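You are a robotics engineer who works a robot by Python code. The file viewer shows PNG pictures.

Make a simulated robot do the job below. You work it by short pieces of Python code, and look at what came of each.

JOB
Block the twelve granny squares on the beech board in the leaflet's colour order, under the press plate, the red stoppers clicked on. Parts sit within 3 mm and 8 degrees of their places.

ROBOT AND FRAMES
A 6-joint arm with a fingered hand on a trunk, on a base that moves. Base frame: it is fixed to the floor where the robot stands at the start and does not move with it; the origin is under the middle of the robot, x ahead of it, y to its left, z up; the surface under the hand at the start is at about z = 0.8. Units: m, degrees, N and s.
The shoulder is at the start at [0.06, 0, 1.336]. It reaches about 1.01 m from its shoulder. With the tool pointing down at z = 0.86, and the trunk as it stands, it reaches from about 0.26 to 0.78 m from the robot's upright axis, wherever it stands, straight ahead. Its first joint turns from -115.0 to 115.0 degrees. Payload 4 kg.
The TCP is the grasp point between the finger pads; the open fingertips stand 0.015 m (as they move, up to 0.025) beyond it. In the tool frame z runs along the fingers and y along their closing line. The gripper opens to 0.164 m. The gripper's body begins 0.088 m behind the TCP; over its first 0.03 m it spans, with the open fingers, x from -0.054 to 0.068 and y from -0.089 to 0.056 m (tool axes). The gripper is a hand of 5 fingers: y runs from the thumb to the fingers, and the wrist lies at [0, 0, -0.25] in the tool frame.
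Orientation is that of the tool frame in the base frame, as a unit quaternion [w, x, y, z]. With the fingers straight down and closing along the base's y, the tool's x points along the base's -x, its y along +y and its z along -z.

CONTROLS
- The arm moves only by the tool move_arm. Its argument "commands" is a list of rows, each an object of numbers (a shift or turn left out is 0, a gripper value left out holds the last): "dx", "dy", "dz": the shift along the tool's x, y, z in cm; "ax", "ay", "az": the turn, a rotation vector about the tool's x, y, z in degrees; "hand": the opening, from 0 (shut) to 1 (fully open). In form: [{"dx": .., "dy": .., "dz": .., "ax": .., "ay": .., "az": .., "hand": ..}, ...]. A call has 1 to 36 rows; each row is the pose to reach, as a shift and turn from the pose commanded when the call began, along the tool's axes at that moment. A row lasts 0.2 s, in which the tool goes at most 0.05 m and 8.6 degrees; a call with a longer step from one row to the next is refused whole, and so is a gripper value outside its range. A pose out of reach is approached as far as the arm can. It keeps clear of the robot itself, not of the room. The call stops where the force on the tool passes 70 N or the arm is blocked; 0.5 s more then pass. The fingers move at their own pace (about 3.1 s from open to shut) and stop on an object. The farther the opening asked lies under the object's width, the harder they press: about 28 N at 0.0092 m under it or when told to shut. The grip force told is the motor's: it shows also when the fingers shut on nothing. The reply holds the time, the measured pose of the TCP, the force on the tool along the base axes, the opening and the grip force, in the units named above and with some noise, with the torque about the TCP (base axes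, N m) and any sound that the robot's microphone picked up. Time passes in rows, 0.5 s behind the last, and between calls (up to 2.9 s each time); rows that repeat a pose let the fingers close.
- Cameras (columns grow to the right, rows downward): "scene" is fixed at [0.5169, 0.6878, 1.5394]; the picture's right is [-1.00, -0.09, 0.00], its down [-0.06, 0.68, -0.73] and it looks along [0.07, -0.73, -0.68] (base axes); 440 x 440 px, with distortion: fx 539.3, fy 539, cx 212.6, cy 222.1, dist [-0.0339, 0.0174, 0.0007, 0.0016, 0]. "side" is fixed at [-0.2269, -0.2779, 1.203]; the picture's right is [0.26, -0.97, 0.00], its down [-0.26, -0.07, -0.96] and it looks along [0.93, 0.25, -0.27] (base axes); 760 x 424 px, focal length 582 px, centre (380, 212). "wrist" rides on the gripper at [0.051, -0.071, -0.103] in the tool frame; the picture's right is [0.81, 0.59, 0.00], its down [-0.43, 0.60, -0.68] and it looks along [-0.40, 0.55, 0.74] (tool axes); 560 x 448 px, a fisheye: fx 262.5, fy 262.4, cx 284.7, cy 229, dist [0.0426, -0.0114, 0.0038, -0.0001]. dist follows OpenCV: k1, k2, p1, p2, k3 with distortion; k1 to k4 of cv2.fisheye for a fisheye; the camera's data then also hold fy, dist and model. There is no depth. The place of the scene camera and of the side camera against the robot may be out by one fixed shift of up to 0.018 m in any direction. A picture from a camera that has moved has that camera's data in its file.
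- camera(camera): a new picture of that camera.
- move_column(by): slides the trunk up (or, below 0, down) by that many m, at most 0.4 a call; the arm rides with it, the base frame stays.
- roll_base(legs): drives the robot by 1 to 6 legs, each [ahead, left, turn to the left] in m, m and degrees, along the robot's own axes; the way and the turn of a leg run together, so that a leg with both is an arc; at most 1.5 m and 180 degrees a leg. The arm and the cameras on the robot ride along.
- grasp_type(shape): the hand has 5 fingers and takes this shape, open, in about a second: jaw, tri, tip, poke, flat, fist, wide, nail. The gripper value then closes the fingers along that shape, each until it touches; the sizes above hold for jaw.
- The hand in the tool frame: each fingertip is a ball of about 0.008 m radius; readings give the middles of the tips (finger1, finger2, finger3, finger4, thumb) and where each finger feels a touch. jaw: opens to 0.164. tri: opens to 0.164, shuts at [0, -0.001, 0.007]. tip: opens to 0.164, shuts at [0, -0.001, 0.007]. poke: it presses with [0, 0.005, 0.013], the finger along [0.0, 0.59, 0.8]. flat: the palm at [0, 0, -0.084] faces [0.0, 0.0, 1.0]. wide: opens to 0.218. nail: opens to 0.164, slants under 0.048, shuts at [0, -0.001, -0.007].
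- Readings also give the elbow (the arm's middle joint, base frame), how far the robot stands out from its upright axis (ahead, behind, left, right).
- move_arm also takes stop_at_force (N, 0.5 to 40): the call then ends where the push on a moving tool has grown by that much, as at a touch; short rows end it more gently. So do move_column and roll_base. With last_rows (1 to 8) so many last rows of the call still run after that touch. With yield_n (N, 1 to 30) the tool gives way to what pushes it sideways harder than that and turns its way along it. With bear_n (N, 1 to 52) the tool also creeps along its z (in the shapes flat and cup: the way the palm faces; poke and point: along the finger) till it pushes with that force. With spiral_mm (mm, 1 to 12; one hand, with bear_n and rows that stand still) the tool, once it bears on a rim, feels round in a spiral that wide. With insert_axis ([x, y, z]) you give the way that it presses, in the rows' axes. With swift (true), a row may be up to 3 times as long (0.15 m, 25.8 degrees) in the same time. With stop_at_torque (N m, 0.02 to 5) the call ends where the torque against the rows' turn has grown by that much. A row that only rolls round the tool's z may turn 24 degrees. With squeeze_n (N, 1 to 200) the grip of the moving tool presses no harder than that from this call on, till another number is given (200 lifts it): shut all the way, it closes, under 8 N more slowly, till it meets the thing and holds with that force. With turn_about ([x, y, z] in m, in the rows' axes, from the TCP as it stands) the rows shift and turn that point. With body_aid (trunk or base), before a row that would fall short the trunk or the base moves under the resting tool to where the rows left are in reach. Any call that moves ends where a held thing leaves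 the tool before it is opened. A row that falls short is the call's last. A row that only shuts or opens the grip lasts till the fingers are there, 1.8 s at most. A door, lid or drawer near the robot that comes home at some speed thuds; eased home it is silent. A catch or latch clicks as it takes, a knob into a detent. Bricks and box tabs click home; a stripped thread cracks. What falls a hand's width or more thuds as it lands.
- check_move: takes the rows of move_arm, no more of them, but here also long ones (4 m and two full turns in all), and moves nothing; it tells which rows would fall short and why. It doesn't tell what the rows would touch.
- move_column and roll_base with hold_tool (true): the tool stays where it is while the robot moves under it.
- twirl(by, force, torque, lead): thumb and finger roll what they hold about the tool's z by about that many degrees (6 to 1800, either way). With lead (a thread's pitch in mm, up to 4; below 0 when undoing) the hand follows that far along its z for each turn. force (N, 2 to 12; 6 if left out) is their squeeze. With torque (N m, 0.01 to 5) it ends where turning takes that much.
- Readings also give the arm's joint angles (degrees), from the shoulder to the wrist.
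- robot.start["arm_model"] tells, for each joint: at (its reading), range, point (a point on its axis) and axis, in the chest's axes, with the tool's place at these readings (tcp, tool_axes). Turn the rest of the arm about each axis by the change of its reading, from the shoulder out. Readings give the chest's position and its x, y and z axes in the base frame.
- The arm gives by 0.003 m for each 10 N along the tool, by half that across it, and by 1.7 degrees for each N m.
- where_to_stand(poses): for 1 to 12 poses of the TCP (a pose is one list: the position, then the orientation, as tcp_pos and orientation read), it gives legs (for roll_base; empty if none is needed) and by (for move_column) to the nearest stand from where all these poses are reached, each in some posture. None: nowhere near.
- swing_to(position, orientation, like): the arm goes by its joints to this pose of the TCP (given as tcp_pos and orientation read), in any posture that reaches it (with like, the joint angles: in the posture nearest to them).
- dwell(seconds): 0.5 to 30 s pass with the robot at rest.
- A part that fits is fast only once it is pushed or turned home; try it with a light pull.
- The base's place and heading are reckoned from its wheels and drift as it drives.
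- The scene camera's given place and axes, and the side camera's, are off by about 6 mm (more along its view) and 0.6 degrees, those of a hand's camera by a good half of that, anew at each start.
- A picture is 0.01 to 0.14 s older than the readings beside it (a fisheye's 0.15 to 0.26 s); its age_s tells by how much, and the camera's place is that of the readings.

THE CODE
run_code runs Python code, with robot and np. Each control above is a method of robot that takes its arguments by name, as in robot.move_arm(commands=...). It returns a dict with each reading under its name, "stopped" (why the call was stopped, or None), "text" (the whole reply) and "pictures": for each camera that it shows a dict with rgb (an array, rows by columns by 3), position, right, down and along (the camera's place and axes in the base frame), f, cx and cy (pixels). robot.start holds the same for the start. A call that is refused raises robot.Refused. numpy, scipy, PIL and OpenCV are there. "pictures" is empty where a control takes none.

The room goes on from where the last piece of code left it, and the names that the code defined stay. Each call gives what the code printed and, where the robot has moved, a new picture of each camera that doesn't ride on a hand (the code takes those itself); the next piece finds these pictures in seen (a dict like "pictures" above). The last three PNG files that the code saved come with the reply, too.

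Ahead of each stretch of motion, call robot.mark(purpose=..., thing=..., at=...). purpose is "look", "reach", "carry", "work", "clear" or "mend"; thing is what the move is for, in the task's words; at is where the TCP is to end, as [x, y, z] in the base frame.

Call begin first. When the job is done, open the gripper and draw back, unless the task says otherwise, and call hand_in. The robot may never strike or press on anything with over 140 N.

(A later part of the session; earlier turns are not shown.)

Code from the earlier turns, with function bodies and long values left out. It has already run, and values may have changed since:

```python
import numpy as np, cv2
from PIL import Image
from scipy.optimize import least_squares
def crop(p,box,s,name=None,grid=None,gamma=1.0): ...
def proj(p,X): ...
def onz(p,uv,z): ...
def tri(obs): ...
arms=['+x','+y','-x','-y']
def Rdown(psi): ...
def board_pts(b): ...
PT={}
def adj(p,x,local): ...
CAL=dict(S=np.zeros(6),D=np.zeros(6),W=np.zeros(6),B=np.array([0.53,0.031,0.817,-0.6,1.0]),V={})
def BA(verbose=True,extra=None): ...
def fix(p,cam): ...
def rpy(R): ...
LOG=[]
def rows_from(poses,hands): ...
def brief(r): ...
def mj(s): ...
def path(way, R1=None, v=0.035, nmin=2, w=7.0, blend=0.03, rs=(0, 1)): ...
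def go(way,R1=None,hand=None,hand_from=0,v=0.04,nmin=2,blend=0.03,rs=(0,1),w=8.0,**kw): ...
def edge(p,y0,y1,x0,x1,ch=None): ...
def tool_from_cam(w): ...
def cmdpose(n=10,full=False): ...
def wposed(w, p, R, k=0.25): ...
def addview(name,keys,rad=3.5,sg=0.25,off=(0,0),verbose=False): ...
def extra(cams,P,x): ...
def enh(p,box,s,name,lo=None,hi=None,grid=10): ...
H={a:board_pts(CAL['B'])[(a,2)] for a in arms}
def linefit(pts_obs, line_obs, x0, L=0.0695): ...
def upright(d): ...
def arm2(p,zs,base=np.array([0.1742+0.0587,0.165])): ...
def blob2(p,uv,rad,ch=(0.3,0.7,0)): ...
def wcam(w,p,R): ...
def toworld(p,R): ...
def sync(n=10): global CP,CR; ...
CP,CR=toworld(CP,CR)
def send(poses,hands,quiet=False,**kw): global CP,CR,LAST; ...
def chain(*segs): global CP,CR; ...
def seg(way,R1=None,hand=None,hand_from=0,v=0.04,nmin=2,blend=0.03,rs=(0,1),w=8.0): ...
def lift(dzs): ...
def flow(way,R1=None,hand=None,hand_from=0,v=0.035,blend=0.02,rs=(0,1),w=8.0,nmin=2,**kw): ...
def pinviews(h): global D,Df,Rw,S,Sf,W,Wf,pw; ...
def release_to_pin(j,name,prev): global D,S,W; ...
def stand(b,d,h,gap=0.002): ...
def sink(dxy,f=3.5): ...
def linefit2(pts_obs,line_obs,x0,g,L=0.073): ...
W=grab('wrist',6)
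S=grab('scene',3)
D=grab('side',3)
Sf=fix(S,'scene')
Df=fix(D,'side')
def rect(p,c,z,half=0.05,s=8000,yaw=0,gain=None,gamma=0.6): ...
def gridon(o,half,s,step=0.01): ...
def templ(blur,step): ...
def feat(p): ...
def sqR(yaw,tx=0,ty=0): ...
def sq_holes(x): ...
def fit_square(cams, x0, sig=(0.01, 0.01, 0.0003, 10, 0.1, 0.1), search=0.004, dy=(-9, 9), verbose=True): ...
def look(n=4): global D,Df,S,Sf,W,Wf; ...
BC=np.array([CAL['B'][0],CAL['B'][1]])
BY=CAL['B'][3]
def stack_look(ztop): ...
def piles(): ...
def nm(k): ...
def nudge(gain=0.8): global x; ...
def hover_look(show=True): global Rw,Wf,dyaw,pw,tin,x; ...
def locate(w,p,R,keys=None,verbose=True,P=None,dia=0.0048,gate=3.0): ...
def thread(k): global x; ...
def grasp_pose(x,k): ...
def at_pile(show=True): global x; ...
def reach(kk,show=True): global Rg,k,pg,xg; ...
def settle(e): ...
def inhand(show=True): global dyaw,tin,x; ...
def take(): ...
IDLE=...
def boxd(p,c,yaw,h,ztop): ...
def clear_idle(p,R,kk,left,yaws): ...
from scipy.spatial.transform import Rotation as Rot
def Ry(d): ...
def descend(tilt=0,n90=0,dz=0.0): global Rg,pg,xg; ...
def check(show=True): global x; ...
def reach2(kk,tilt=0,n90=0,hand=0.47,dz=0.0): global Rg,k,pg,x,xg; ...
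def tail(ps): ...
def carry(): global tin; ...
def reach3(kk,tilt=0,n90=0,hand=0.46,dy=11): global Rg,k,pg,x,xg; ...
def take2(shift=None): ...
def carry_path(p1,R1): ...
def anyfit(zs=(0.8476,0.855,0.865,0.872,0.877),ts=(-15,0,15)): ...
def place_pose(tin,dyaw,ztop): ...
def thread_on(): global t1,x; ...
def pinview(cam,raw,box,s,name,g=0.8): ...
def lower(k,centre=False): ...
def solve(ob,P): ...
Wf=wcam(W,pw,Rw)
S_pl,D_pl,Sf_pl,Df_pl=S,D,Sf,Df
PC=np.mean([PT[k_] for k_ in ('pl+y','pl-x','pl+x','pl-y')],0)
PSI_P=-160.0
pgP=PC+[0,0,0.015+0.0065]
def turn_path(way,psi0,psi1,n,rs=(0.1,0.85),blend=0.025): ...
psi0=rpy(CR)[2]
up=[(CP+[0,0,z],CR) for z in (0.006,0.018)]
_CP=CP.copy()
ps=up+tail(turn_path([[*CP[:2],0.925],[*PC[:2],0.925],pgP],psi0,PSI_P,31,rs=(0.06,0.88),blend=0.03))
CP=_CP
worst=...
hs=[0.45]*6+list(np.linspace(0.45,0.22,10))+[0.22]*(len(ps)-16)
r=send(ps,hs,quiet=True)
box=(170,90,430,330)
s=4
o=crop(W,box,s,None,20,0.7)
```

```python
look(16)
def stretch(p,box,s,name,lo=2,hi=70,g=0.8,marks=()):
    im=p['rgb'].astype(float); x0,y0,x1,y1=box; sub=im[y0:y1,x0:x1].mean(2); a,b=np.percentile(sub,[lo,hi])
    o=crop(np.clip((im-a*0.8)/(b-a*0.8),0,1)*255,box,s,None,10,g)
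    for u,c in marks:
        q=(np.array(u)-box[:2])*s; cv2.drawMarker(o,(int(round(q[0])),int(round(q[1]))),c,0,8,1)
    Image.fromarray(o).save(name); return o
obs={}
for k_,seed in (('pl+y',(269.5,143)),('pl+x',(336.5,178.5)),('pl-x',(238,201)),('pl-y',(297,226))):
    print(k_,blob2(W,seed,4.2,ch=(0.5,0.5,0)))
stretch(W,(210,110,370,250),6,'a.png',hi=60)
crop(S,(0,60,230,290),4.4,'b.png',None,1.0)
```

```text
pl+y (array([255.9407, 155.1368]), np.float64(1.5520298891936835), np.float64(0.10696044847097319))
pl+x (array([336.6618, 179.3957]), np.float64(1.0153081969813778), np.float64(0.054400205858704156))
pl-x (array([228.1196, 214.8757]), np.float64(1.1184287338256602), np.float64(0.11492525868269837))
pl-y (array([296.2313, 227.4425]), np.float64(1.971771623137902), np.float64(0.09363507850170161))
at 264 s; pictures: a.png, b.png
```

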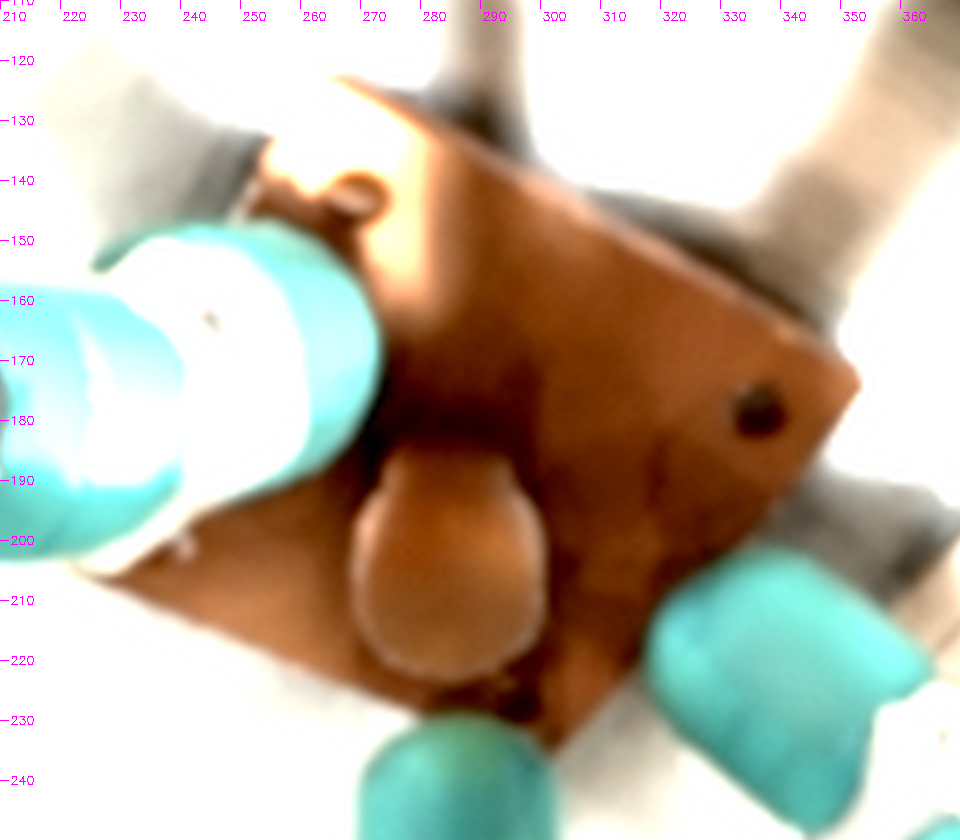

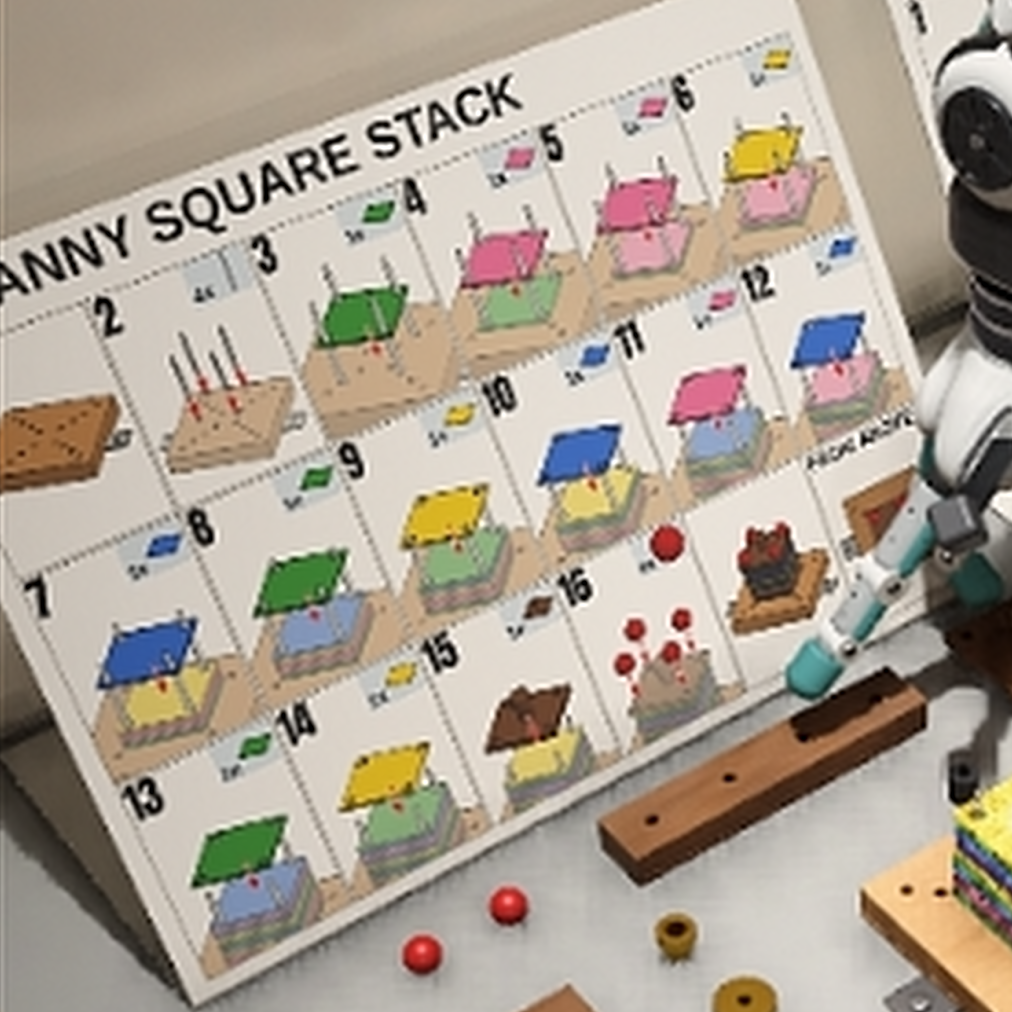

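```python
AZ={'+x':0,'+y':90,'-x':180,'-y':270}
def plpt(x,key):
    t,a=key; R=Rot.from_euler('xy',x[4:],degrees=True).as_matrix()@Rot.from_euler('z',x[3],degrees=True).as_matrix()
    if t=='k': return x[:3]+R@np.array([0,0,a])
    r_={'h':0.0297,'c':0.0402}[t]; an=np.radians(AZ[a]); return x[:3]+R@np.array([r_*np.cos(an),r_*np.sin(an),0])
def fit_plate(obs,x0,sig):
    x0=np.array(x0,float)
    f=lambda x: np.r_[np.concatenate([(proj(c,plpt(x,k_))[0]-np.array(u))/s_ for c,k_,u,s_ in obs]),(x-x0)/np.array(sig)]
    s=least_squares(f,x0,x_scale=[.001,.001,.001,1,1,1]); J=s.jac; sd=np.sqrt(np.diag(np.linalg.inv(J.T@J)))
    print('plate',np.round(s.x[:3],4),np.round(s.x[3:],1),'sd',np.round(sd[:3]*1000,2),np.round(sd[3:],1),'res',[np.round(proj(c,plpt(s.x,k_))[0]-np.array(u),1).tolist() for c,k_,u,s_ in obs]); return s.x
ob=[(Wf,('h','+y'),(269.7,142.8),0.5),(Wf,('h','+x'),(336.6,179.0),0.3),(Wf,('h','-y'),(296.2,227.4),0.5),(Wf,('c','+y'),(264.8,122.3),0.8),(Wf,('c','+x'),(353.5,174),0.6),(Wf,('c','-y'),(302,236),0.8)]
xp=fit_plate(ob,[*PC,-1,0,0],(0.005,0.005,0.001,3,0.3,0.3)); print(CR.T@(xp[:3]-CP), proj(Wf,plpt(xp,('k',0.015)))[0])
```

```text
plate [ 0.5476 -0.132   0.8168] [-1.5 -0.  -0. ] sd [0.12 0.34 0.52] [0.3 0.3 0.3] res [[0.4, -0.1], [-0.2, -0.5], [0.4, -0.7], [-0.7, 1.7], [1.2, 1.0], [-1.9, 2.0]]
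[-0.0006 -0.0013  0.0214] [284.8267 205.1656]
at 264 s; pictures: none, as the robot has not moved
```

```python
robot.mark(purpose='carry',thing='press plate onto the pins',at=[float(BC[0]),float(BC[1]),0.8925])
p=CP+CR@np.array([-0.0005,-0.0015,0])
r=send([(p,CR),(p,CR),(p,CR)],[0.17,0.03,0.03],squeeze_n=12,quiet=True); print(r['text'])
look(12); stretch(W,(210,110,370,250),6,'a.png',hi=70); crop(D,(370,265,470,345),9,'b.png',10,0.6)
```

```text
time: 265.4
tcp_pos: [0.5477, -0.132, 0.8382]
orientation: [0.0, 0.985, 0.175, -0.001]
force: [-0.4, -0.1, -0.5]
mean force: [0.1, 0.09, -0.22]
torque: [0.02, -0.01, 0.0]
width: 0.0129
finger_force: 11.7
shape: tri
fingertips: [[0.1001, -0.0332, -0.0006], [0.0079, 0.0109, 0.006], [-0.008, 0.011, 0.006], [-0.1007, -0.033, -0.0012], [-0.0003, -0.0121, 0.0056]]
touch: [-, [0.0047, 0.0075, 0.0052], [-0.0046, 0.0056, 0.0059], -, [0.0003, -0.007, 0.0057]]
joint angles: [39.0, 36.7, 0.0, 114.6, -0.2, 28.7, 30.9]
elbow: [0.3712, 0.0134, 1.4253]
joints allow a turn about the tool's z of: [140.0, -200.0]
trunk travel left (down, up): [-0.694, 0.296]
robot x, y, heading: [0.1223, 0.1676, 0.1]
stands out: [0.522, 0.343, 0.32, 0.357]
chest position: [0.1238, 0.1646, 1.1654]
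chest axes: [[1.0, -0.0011, -0.0012], [0.0011, 1.0, 0.0004], [0.0012, -0.0004, 1.0]]
at 265 s; pictures: scene, side, a.png, b.png
```

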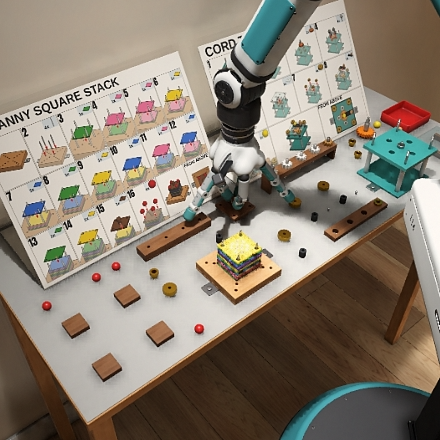

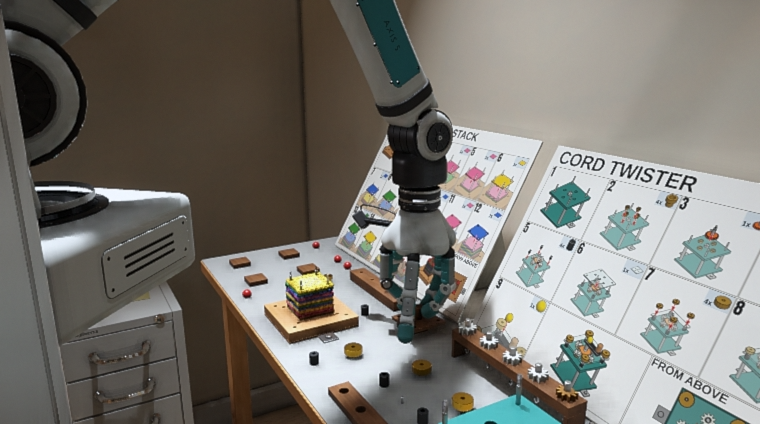

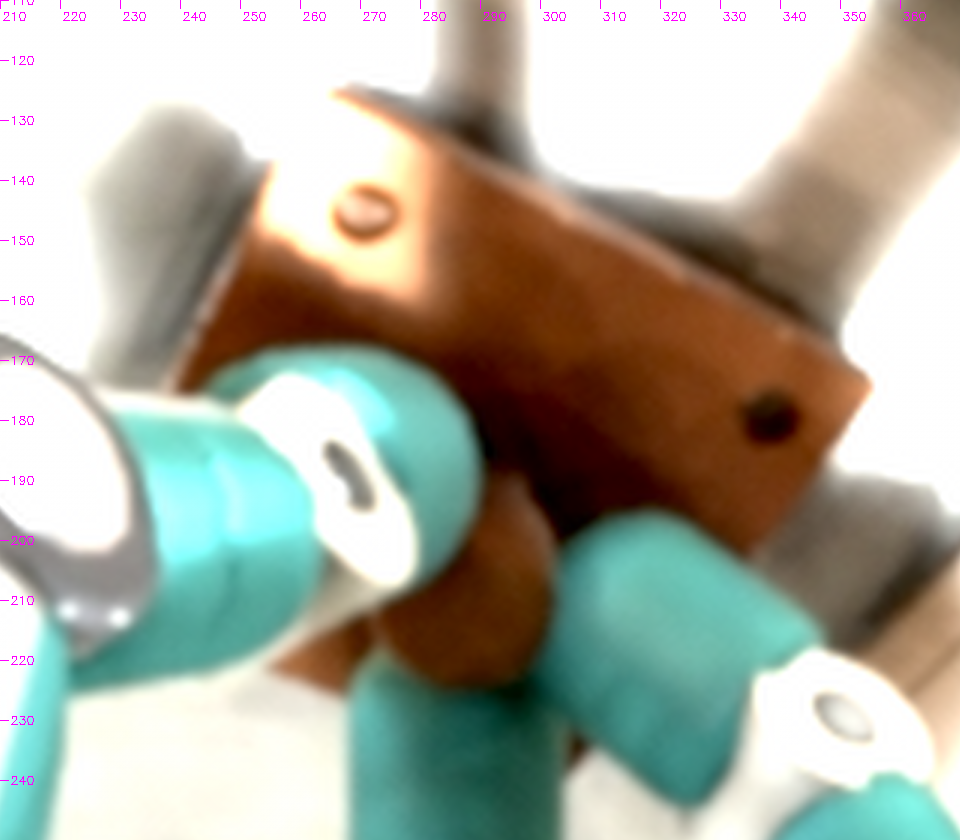

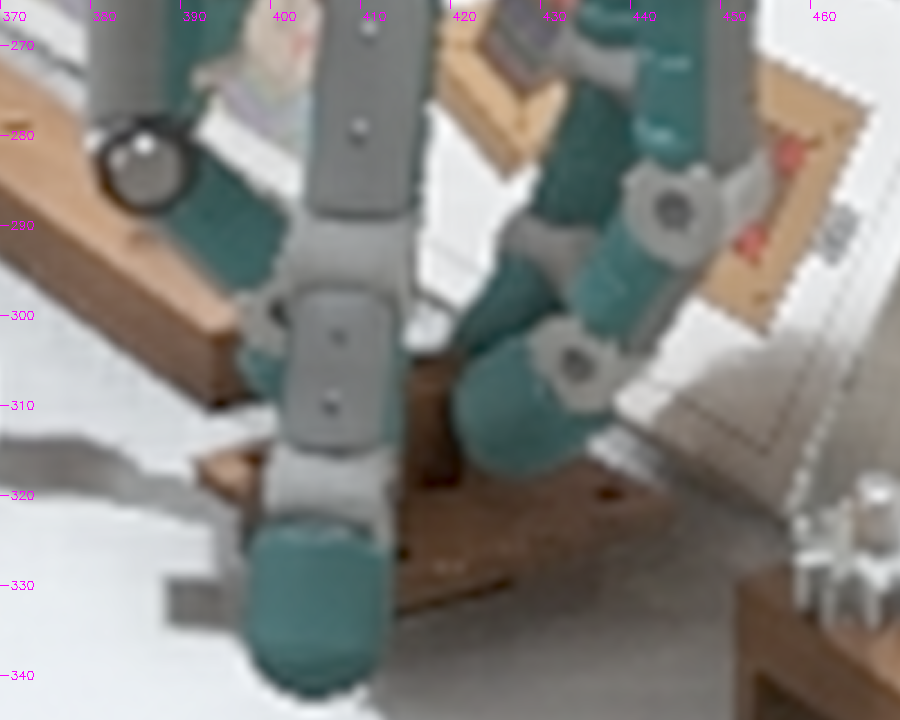

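```python
r=go([CP+[0,0,0.04]],v=0.016,quiet=True); print(r['force'],r['finger_force'],r['width'],r['stopped'])
look(16)
tP=np.array([0,0.0002,0.0214]); xp0=np.r_[CP+CR@tP,-1.5,0,0]
def plmarks(c,x): return [(proj(c,plpt(x,(t,a)))[0],(0,255,255)) for t in 'hc' for a in AZ]
stretch(W,(210,110,370,250),6,'a.png',hi=75,marks=plmarks(Wf,xp0))
stretch(D,(380,270,455,320),13,'b.png',hi=70,marks=plmarks(Df,xp0))
stretch(S,(205,165,265,215),16,'c.png',hi=80,marks=plmarks(Sf,xp0))
```

```text
[1.3, -0.7, 0.0] 12.2 0.0129 None
at 267 s; pictures: scene, side, a.png, b.png, c.png
```

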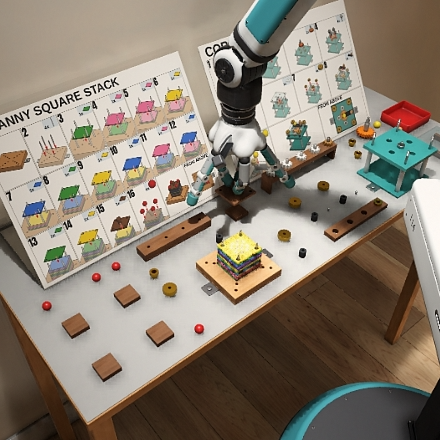

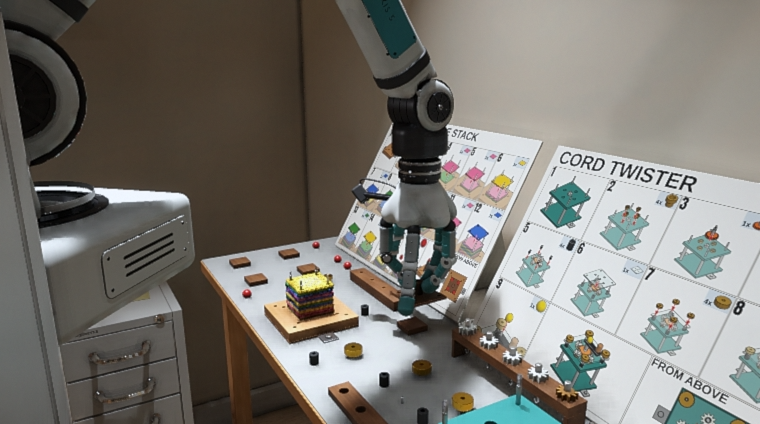

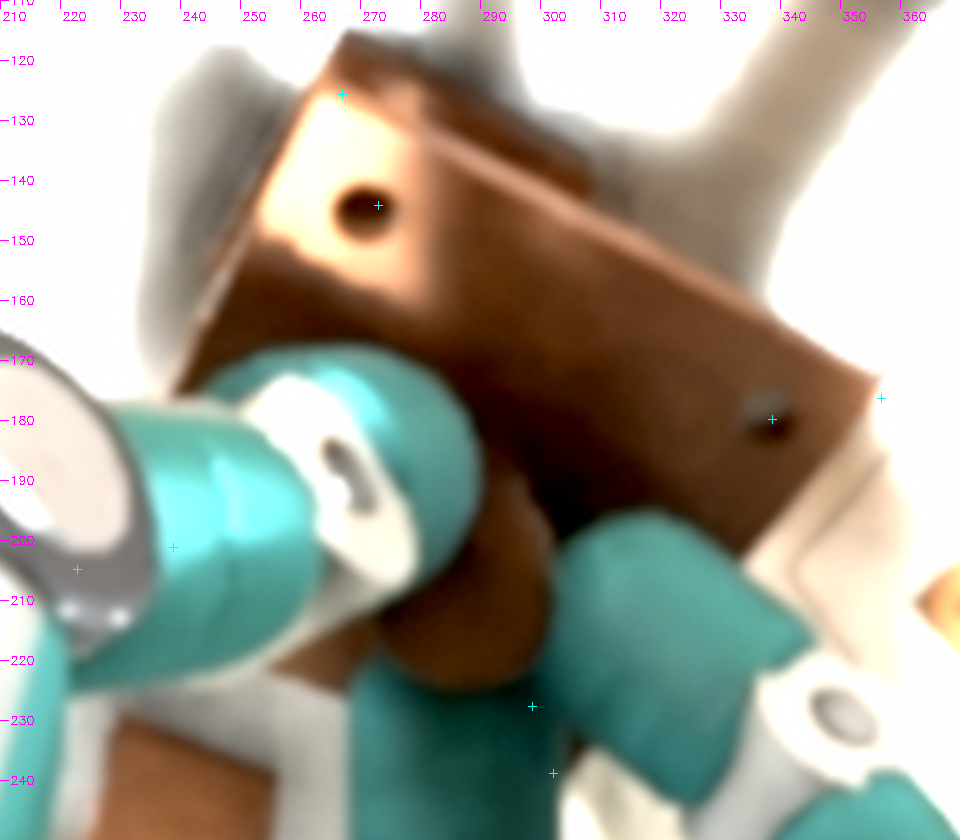

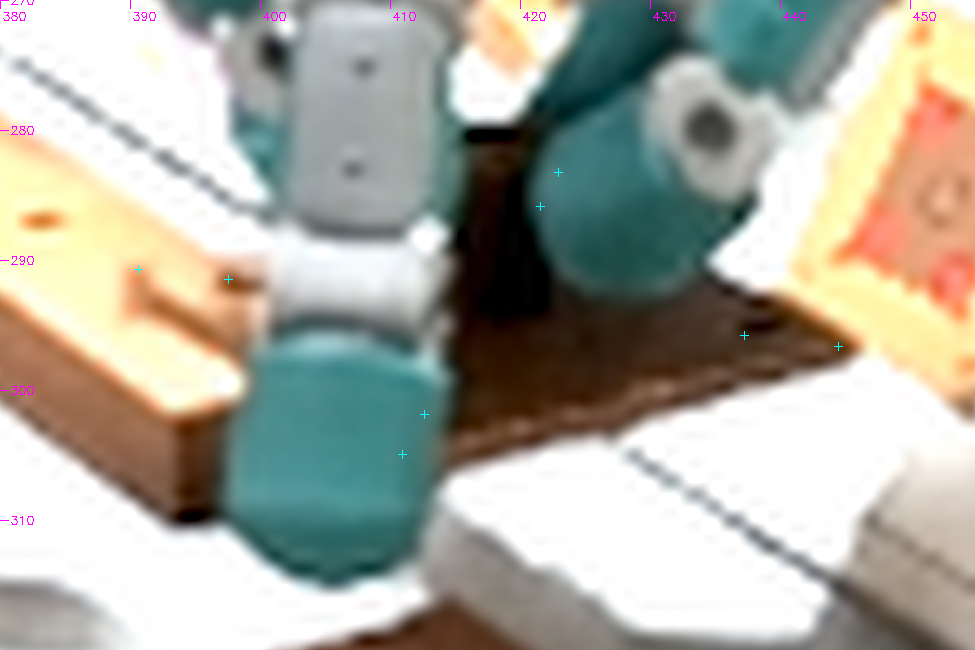

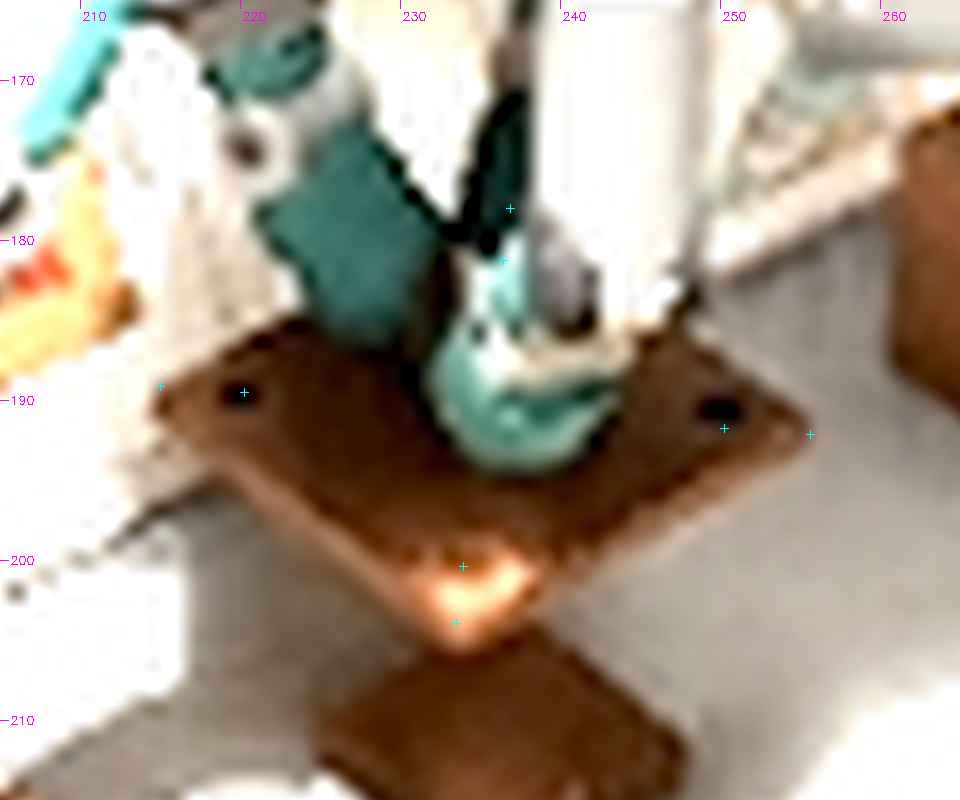

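```python
for c,raw,seed,rad in ((0,S,(220,189.5),1.2),(0,S,(249.9,190.6),1.2),(0,W,(270.7,145.3),4.5)): print(blob2(raw,seed,rad,ch=(0.5,0.5,0)))
ob=[(Wf,('h','+y'),(270.7,145.3),0.5),(Wf,('h','+x'),(338.0,179.5),0.5),(Sf,('h','+x'),(220.0,189.5),0.3),(Sf,('h','-x'),(249.9,190.6),0.3),(Sf,('h','+y'),(233.8,200.0),0.5),(Df,('h','+y'),(398.3,291.4),0.4),(Df,('h','-y'),(437.7,294.7),0.4)]
xp=fit_plate(ob,xp0,(0.002,0.002,0.002,3,4,4))
def plR(x): return Rot.from_euler('xy',x[4:],degrees=True).as_matrix()@Rot.from_euler('z',x[3],degrees=True).as_matrix()
tP=CR.T@(xp[:3]-CP); RP=CR.T@plR(xp); print(tP)
def plate_pose(ztop,d=(0,0),dyaw=0,f=1.0):
    R=Rot.from_euler('z',BY+dyaw,degrees=True).as_matrix()@RP.T
    return np.array([BC[0]+d[0],BC[1]+d[1],ztop])-R@tP,R
p1,R1=plate_pose(0.891); print(p1,rpy(R1))
```

```text
(array([219.825, 189.637]), np.float64(22.953174367187962), np.float64(0.009177927639140403))
(array([250.2751, 190.6763]), np.float64(18.23823458171091), np.float64(0.008087418650905748))
(array([270.5503, 144.9474]), np.float64(2.0149391153105314), np.float64(0.04878180046048168))
plate [ 0.5476 -0.1324  0.8576] [ 0.4 -1.1  1.1] sd [0.21 0.26 0.34] [0.6 0.7 1. ] res [[0.5, 0.4], [0.5, -0.1], [0.3, 0.1], [0.5, 0.1], [0.7, 0.2], [-0.7, 0.1], [-0.0, -0.0]]
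[-0.0002  0.0006  0.0205]
[0.532  0.0313 0.9115] [  -0.6114    1.4106 -161.4726]
at 267 s; pictures: none, as the robot has not moved
```

```python
ps=tail(path([[*CP[:2],0.926],[*p1[:2],0.926],p1],R1,v=0.03,blend=0.025))
r=send(ps,[None]*len(ps),quiet=True); print(len(ps),r['force'],r['finger_force'],r['width'],r['stopped'],np.array(r['tcp_pos'])-CP)
look(16)
xp0=np.r_[CP+CR@tP,BY,0,0]
def pinmarks(c): return [(proj(c,H[a]+[0,0,0.0604])[0],(255,0,0)) for a in arms]
PB=board_pts(CAL['B'])
stretch(W,(200,60,390,250),5.2,'a.png',hi=90,marks=plmarks(Wf,xp0)+pinmarks(Wf)+[(proj(Wf,PB[k_])[0],(0,255,0)) for k_ in PB])
stretch(D,(275,245,345,300),14,'b.png',hi=85,marks=plmarks(Df,xp0)+pinmarks(Df))
stretch(S,(208,212,270,268),16,'c.png',hi=85,marks=plmarks(Sf,xp0)+pinmarks(Sf))
```

```text
13 [-0.7, -0.9, -1.1] 11.8 0.012 None [ 0.0002 -0.0002 -0.0013]
at 270 s; pictures: scene, side, a.png, b.png, c.png
```

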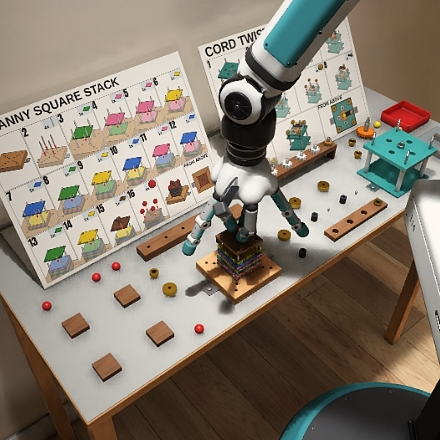

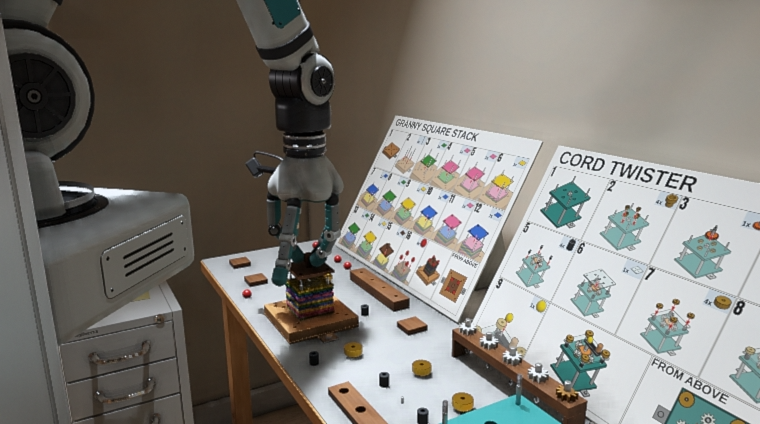

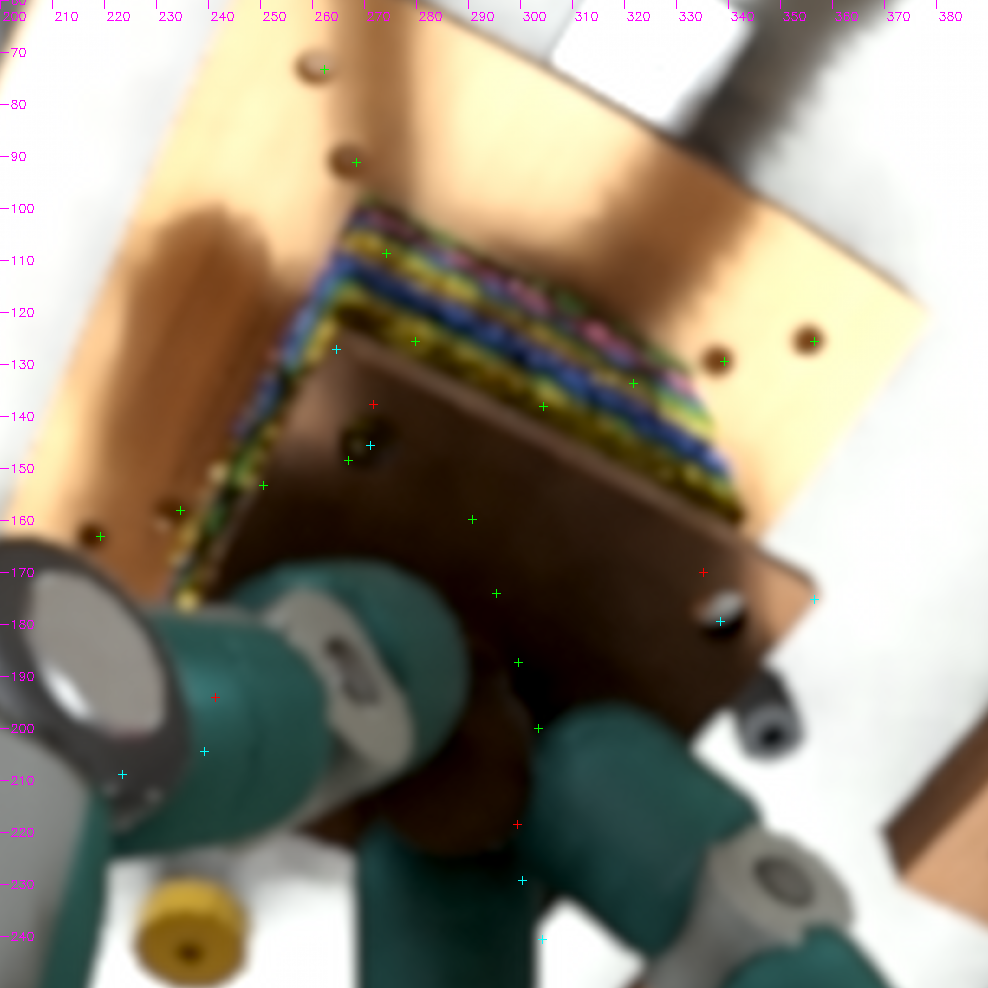

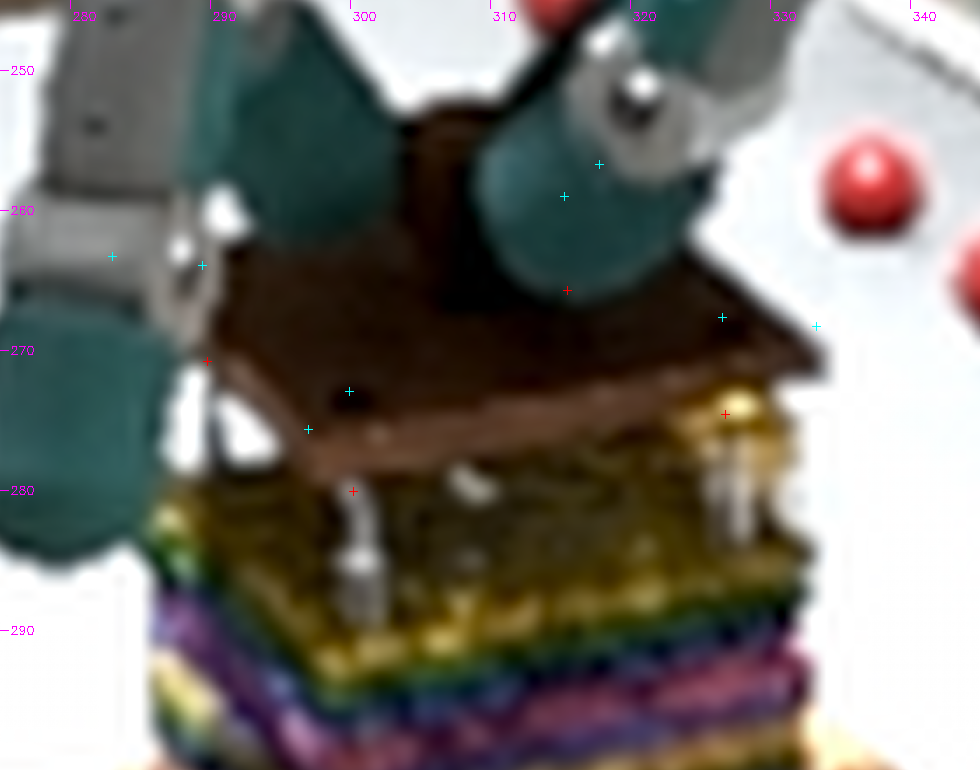

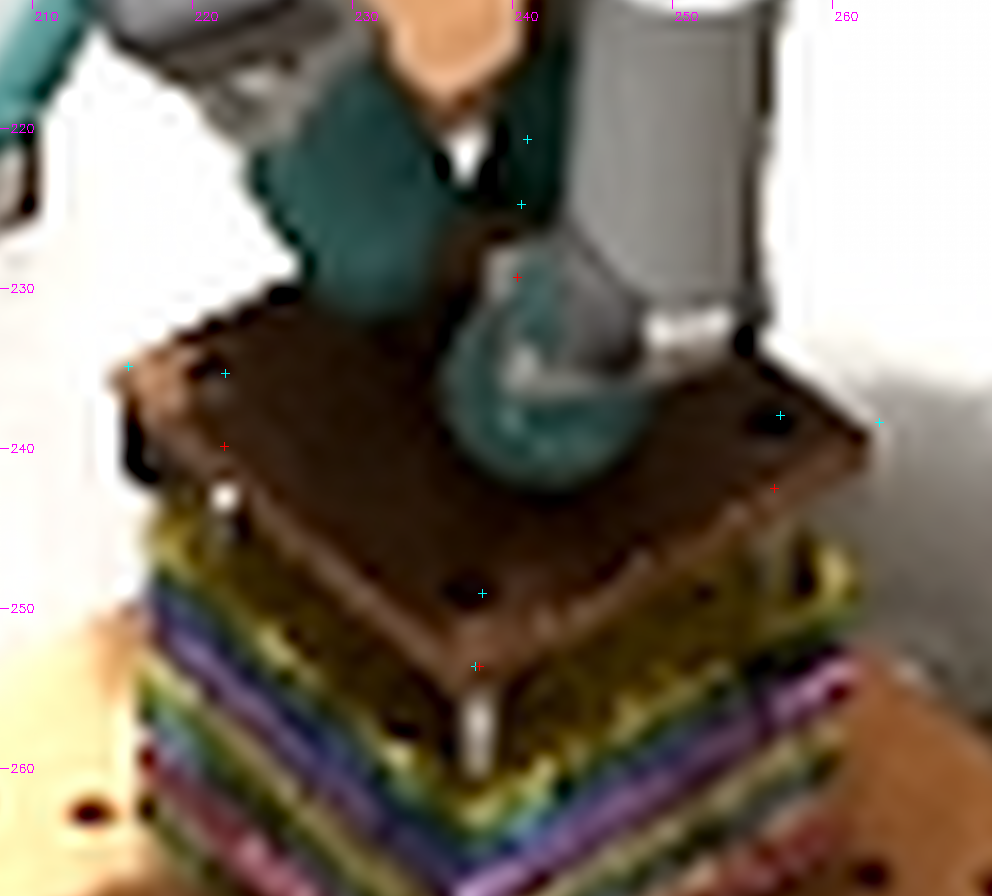

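```python
c=wcam(W,CP,CR); ob=[]
for kk in PB:
    u=proj(c,PB[kk])[0]
    for seed in [(260.3,72.7),(266.6,91),(355.3,125.3),(337.8,129.3),(217.5,163)]:
        if np.linalg.norm(u-seed)<4:
            b,a,q=blob2(W,seed,2.8,ch=(0,0.6,0.4)); print(kk,u,b,round(a,2),round(q,2)); ob.append((kk,b if np.linalg.norm(b-seed)<0.7 else np.array(seed)))
pw,Rw=solve(ob,PB); Wf=wcam(W,pw,Rw)
def darkc(p,uv,rad):
    g=p['rgb'].astype(float).mean(2); x0,y0=int(round(uv[0])),int(round(uv[1])); R=int(rad+2)
    yy,xx=np.mgrid[y0-R:y0+R+1,x0-R:x0+R+1]; w=g[y0-R:y0+R+1,x0-R:x0+R+1]; d=np.hypot(xx-uv[0],yy-uv[1])
    bg=np.median(w[(d>rad)&(d<rad+1.5)]); m=np.clip(bg-w,0,None)*(d<=rad); return np.array([(m*xx).sum(),(m*yy).sum()])/m.sum()
o2=[(Sf,('h','+x'),darkc(S,(221,235),2),0.35),(Sf,('h','-x'),darkc(S,(256.2,238.3),2),0.25),(Sf,('h','+y'),darkc(S,(237.3,249),2),0.25),(Df,('h','-x'),darkc(D,(300,273.4),2.2),0.3),
    (Wf,('h','+y'),(270.5,145.2),0.5),(Wf,('h','+x'),(338.7,179.0),0.5),(Df,('c','-y'),(333.8,269.2),0.6)]
print([np.round(o_[2],2) for o_ in o2])
xp=fit_plate(o2,xp0,(0.002,0.002,0.002,2,1.5,1.5)); print('off mm',(xp[:2]-BC)*1000,'yaw',xp[3]-BY,'in tool',Rw.T@(xp[:3]-pw))
print('by hand pose', (pw+Rw@tP)[:2]*1000-BC*1000)
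stretch(W,(250,125,360,200),9,'a.png',hi=75,g=0.6,marks=plmarks(Wf,xp))
```

```text
('+x', 0) [356.4539 125.5652] [355.3653 125.4072] 1.79 0.01
('+x', 1) [339.1933 129.488 ] [337.9394 129.3657] 1.7 0.02
('+y', 0) [262.247   73.2352] [258.8286  73.9178] 2.1 0.04
('+y', 1) [268.3748  91.2496] [266.046   91.4439] 1.25 0.05
('-x', 0) [219.2851 163.0728] [217.4738 163.0623] 2.7 0.04
[ 1.1 -0.7 -0.6] [-0.01 -0.    0.04] [-0.2 -0.1 -0.1 -0.1  0.2  0.2  0.  -0.   0.2 -0. ]
[array([221.3 , 234.55]), array([256.18, 238.27]), array([237.2 , 248.84]), array([300.31, 273.47]), array([270.5, 145.2]), array([338.7, 179. ]), array([333.8, 269.2])]
plate [0.5335 0.031  0.8906] [-1.1  1.2 -1.4] sd [0.18 0.28 0.34] [0.4 0.7 0.7] res [[0.1, 0.6], [-0.1, 0.0], [0.3, 0.0], [-0.0, -0.1], [0.3, 0.0], [-0.0, 0.3], [-0.2, -0.4]]
off mm [ 1.1199 -0.0846] yaw 0.0003083132317969195 in tool [ 0.0001 -0.      0.0203]
by hand pose [ 1.072  -0.7139]
at 270 s; pictures: a.png
```

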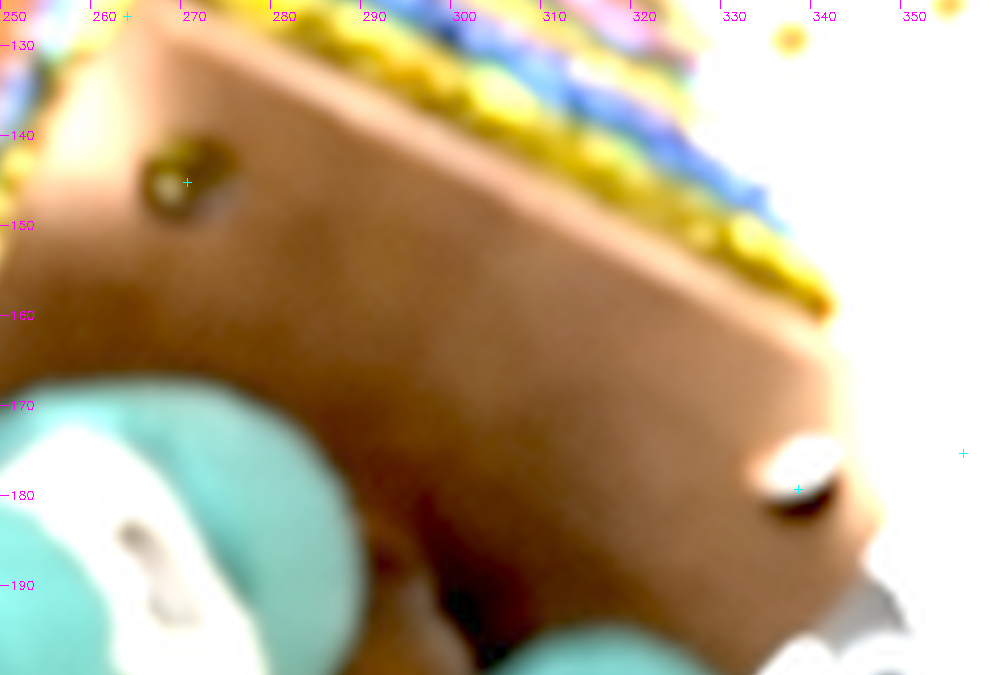

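```python
Rl=Rot.from_euler('xy',[-0.9,1.1],degrees=True).as_matrix()@CR
c0=CP+CR@tP+[-0.0011,0.0001,0]
zs=[-0.002,-0.004]+list(np.arange(-0.0055,-0.0171,-0.0016))
ps=[(c0+[0,0,z]-Rl@tP,Rl) for z in zs]
r=send(ps,[None]*len(ps),quiet=True,stop_at_force=2); print(r['text']); print(CP,rpy(CR))
look(12); xp0=np.r_[CP+CR@tP,BY,0,0]
stretch(W,(230,100,380,230),6.5,'a.png',hi=85,g=0.6)
stretch(D,(275,250,345,305),14,'b.png',hi=85,g=0.65)
stretch(S,(208,216,270,272),16,'c.png',hi=85,g=0.65)
```

```text
time: 272.1
tcp_pos: [0.5301, 0.032, 0.8946]
orientation: [-0.001, 0.987, 0.163, -0.002]
force: [0.2, -1.4, -0.3]
torque: [0.02, 0.01, -0.01]
width: 0.0127
finger_force: 12.2
shape: tri
fingertips: [[0.0942, -0.031, 0.004], [0.0079, 0.0109, 0.006], [-0.008, 0.011, 0.006], [-0.0981, -0.032, 0.0014], [-0.0003, -0.0121, 0.0056]]
touch: [-, [0.0053, 0.0065, 0.0068], [-0.0043, 0.0061, 0.0062], -, [-0.0005, -0.0065, 0.0064]]
joint angles: [21.0, 19.0, 0.0, 133.5, 0.0, 27.6, 50.2]
elbow: [0.325, 0.1105, 1.4858]
joints allow a turn about the tool's z of: [120.0, -220.0]
trunk travel left (down, up): [-0.694, 0.296]
robot x, y, heading: [0.1223, 0.1676, 0.1]
stands out: [0.501, 0.343, 0.32, 0.308]
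chest position: [0.1231, 0.1652, 1.1646]
chest axes: [[1.0, -0.0011, -0.001], [0.0011, 1.0, -0.0003], [0.001, 0.0003, 1.0]]
[0.5313 0.0318 0.8948] [  -0.1077    0.0816 -161.4574]
at 272 s; pictures: scene, side, a.png, b.png, c.png
```

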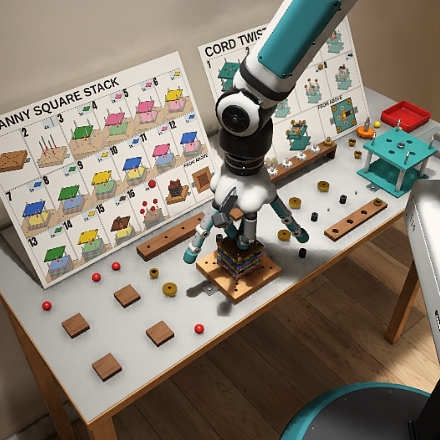

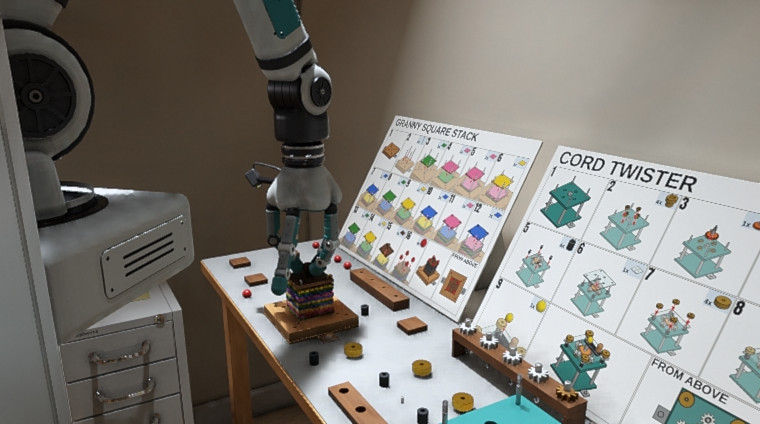

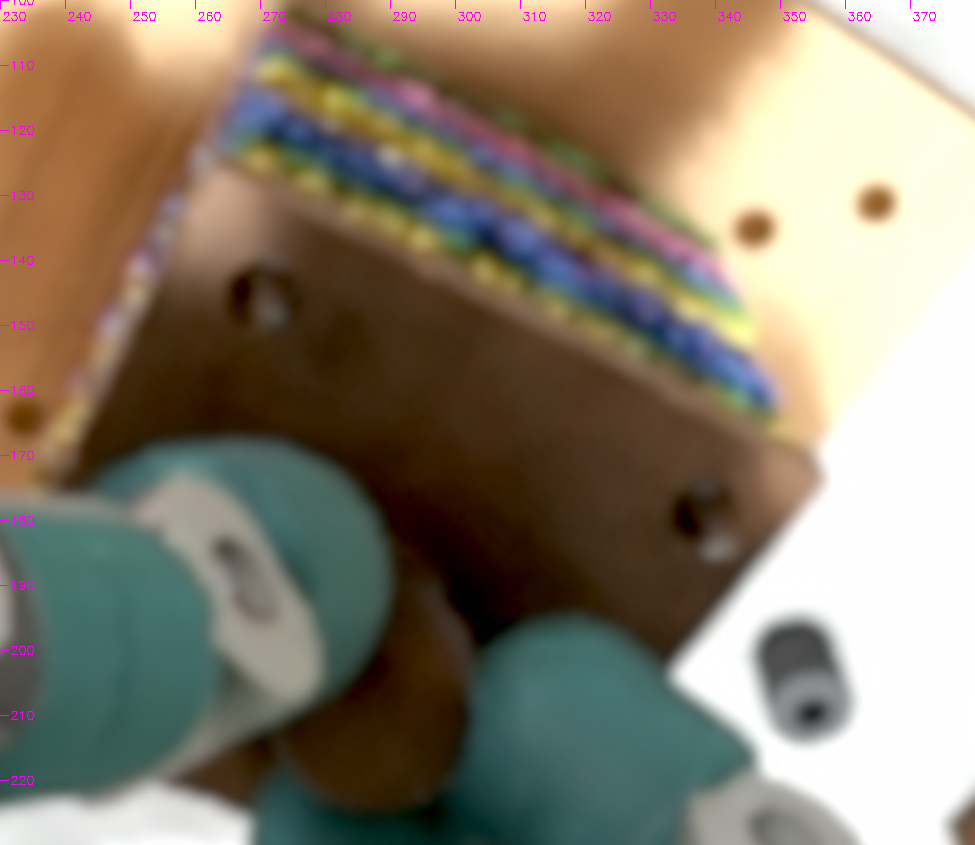

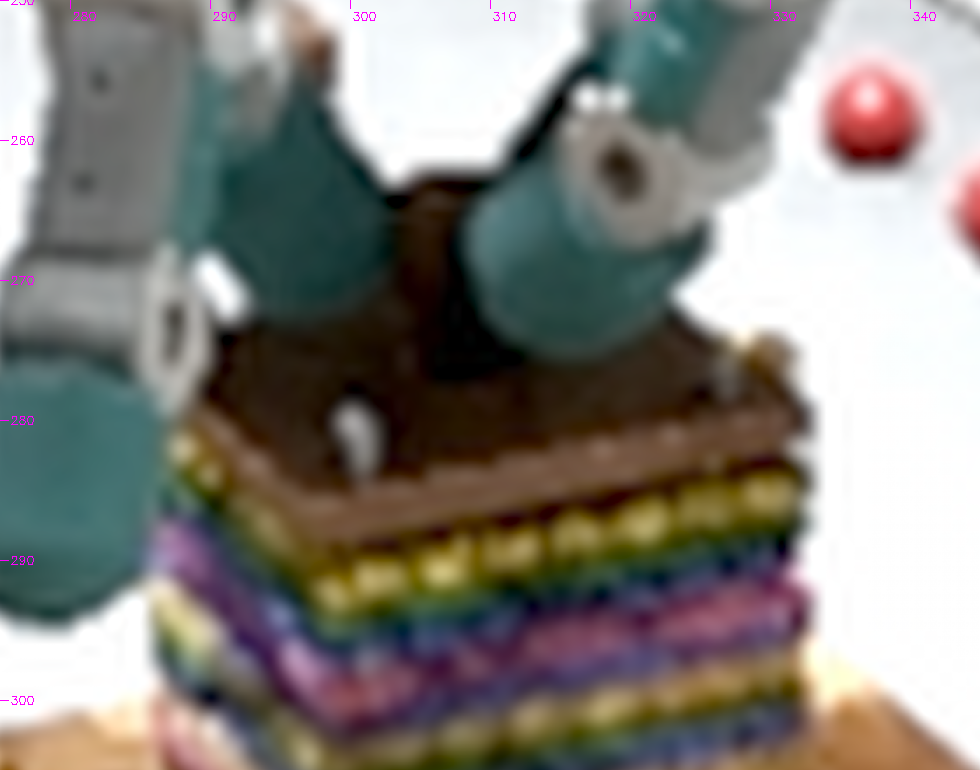

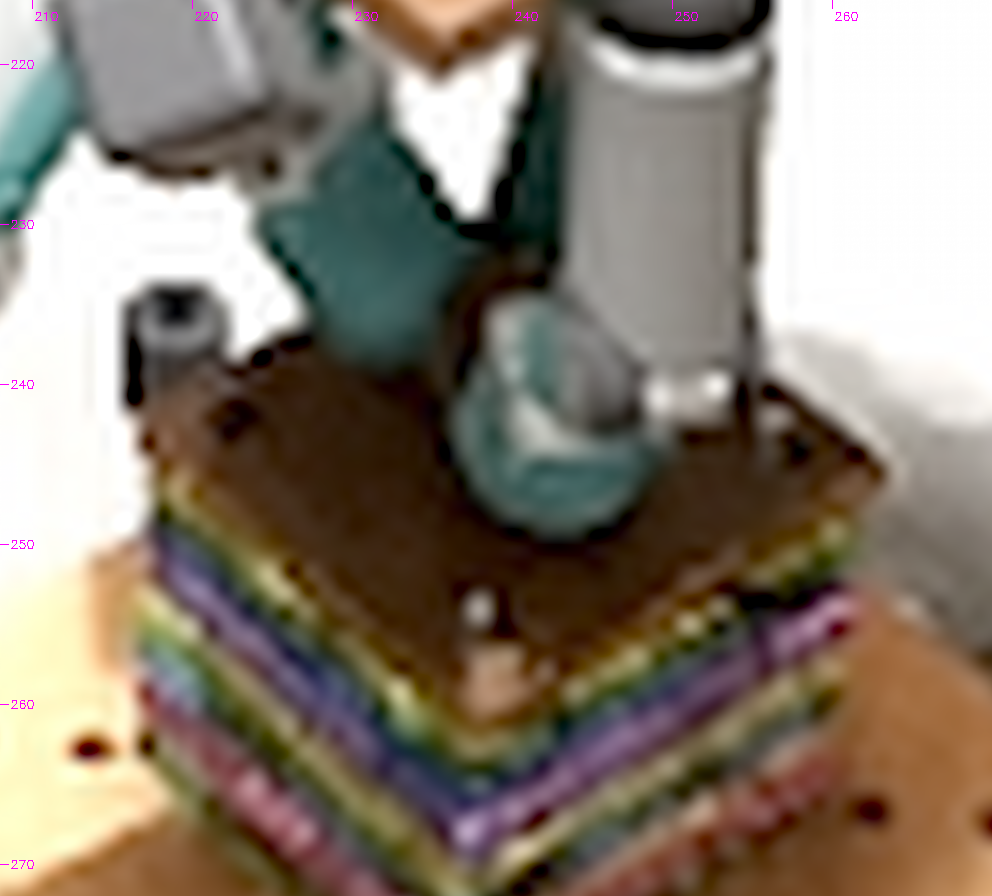

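```python
ps=[(CP+[dx,-0.0002,dz],CR) for dx,dz in ((0.0007,-0.0012),(0.0008,-0.0022),(0.0008,-0.0030),(0.0008,-0.0038),(0.0008,-0.0045))]
r=send(ps,[None]*len(ps),quiet=True,stop_at_force=2); print(r['stopped'],r['force'],r['tcp_pos'],CP)
look(12)
stretch(W,(230,100,380,230),6.5,'a.png',hi=85,g=0.6)
stretch(D,(275,250,345,305),14,'b.png',hi=85,g=0.65)
```

```text
stopped in row 5: the force on the tool changed by as much as was asked; the commanded pose now lies on the row's line, as far along as the tool got [0.0, 0.3, 0.0] [0.5321, 0.0313, 0.8929] [0.532  0.0314 0.8918]
at 274 s; pictures: scene, side, a.png, b.png
```

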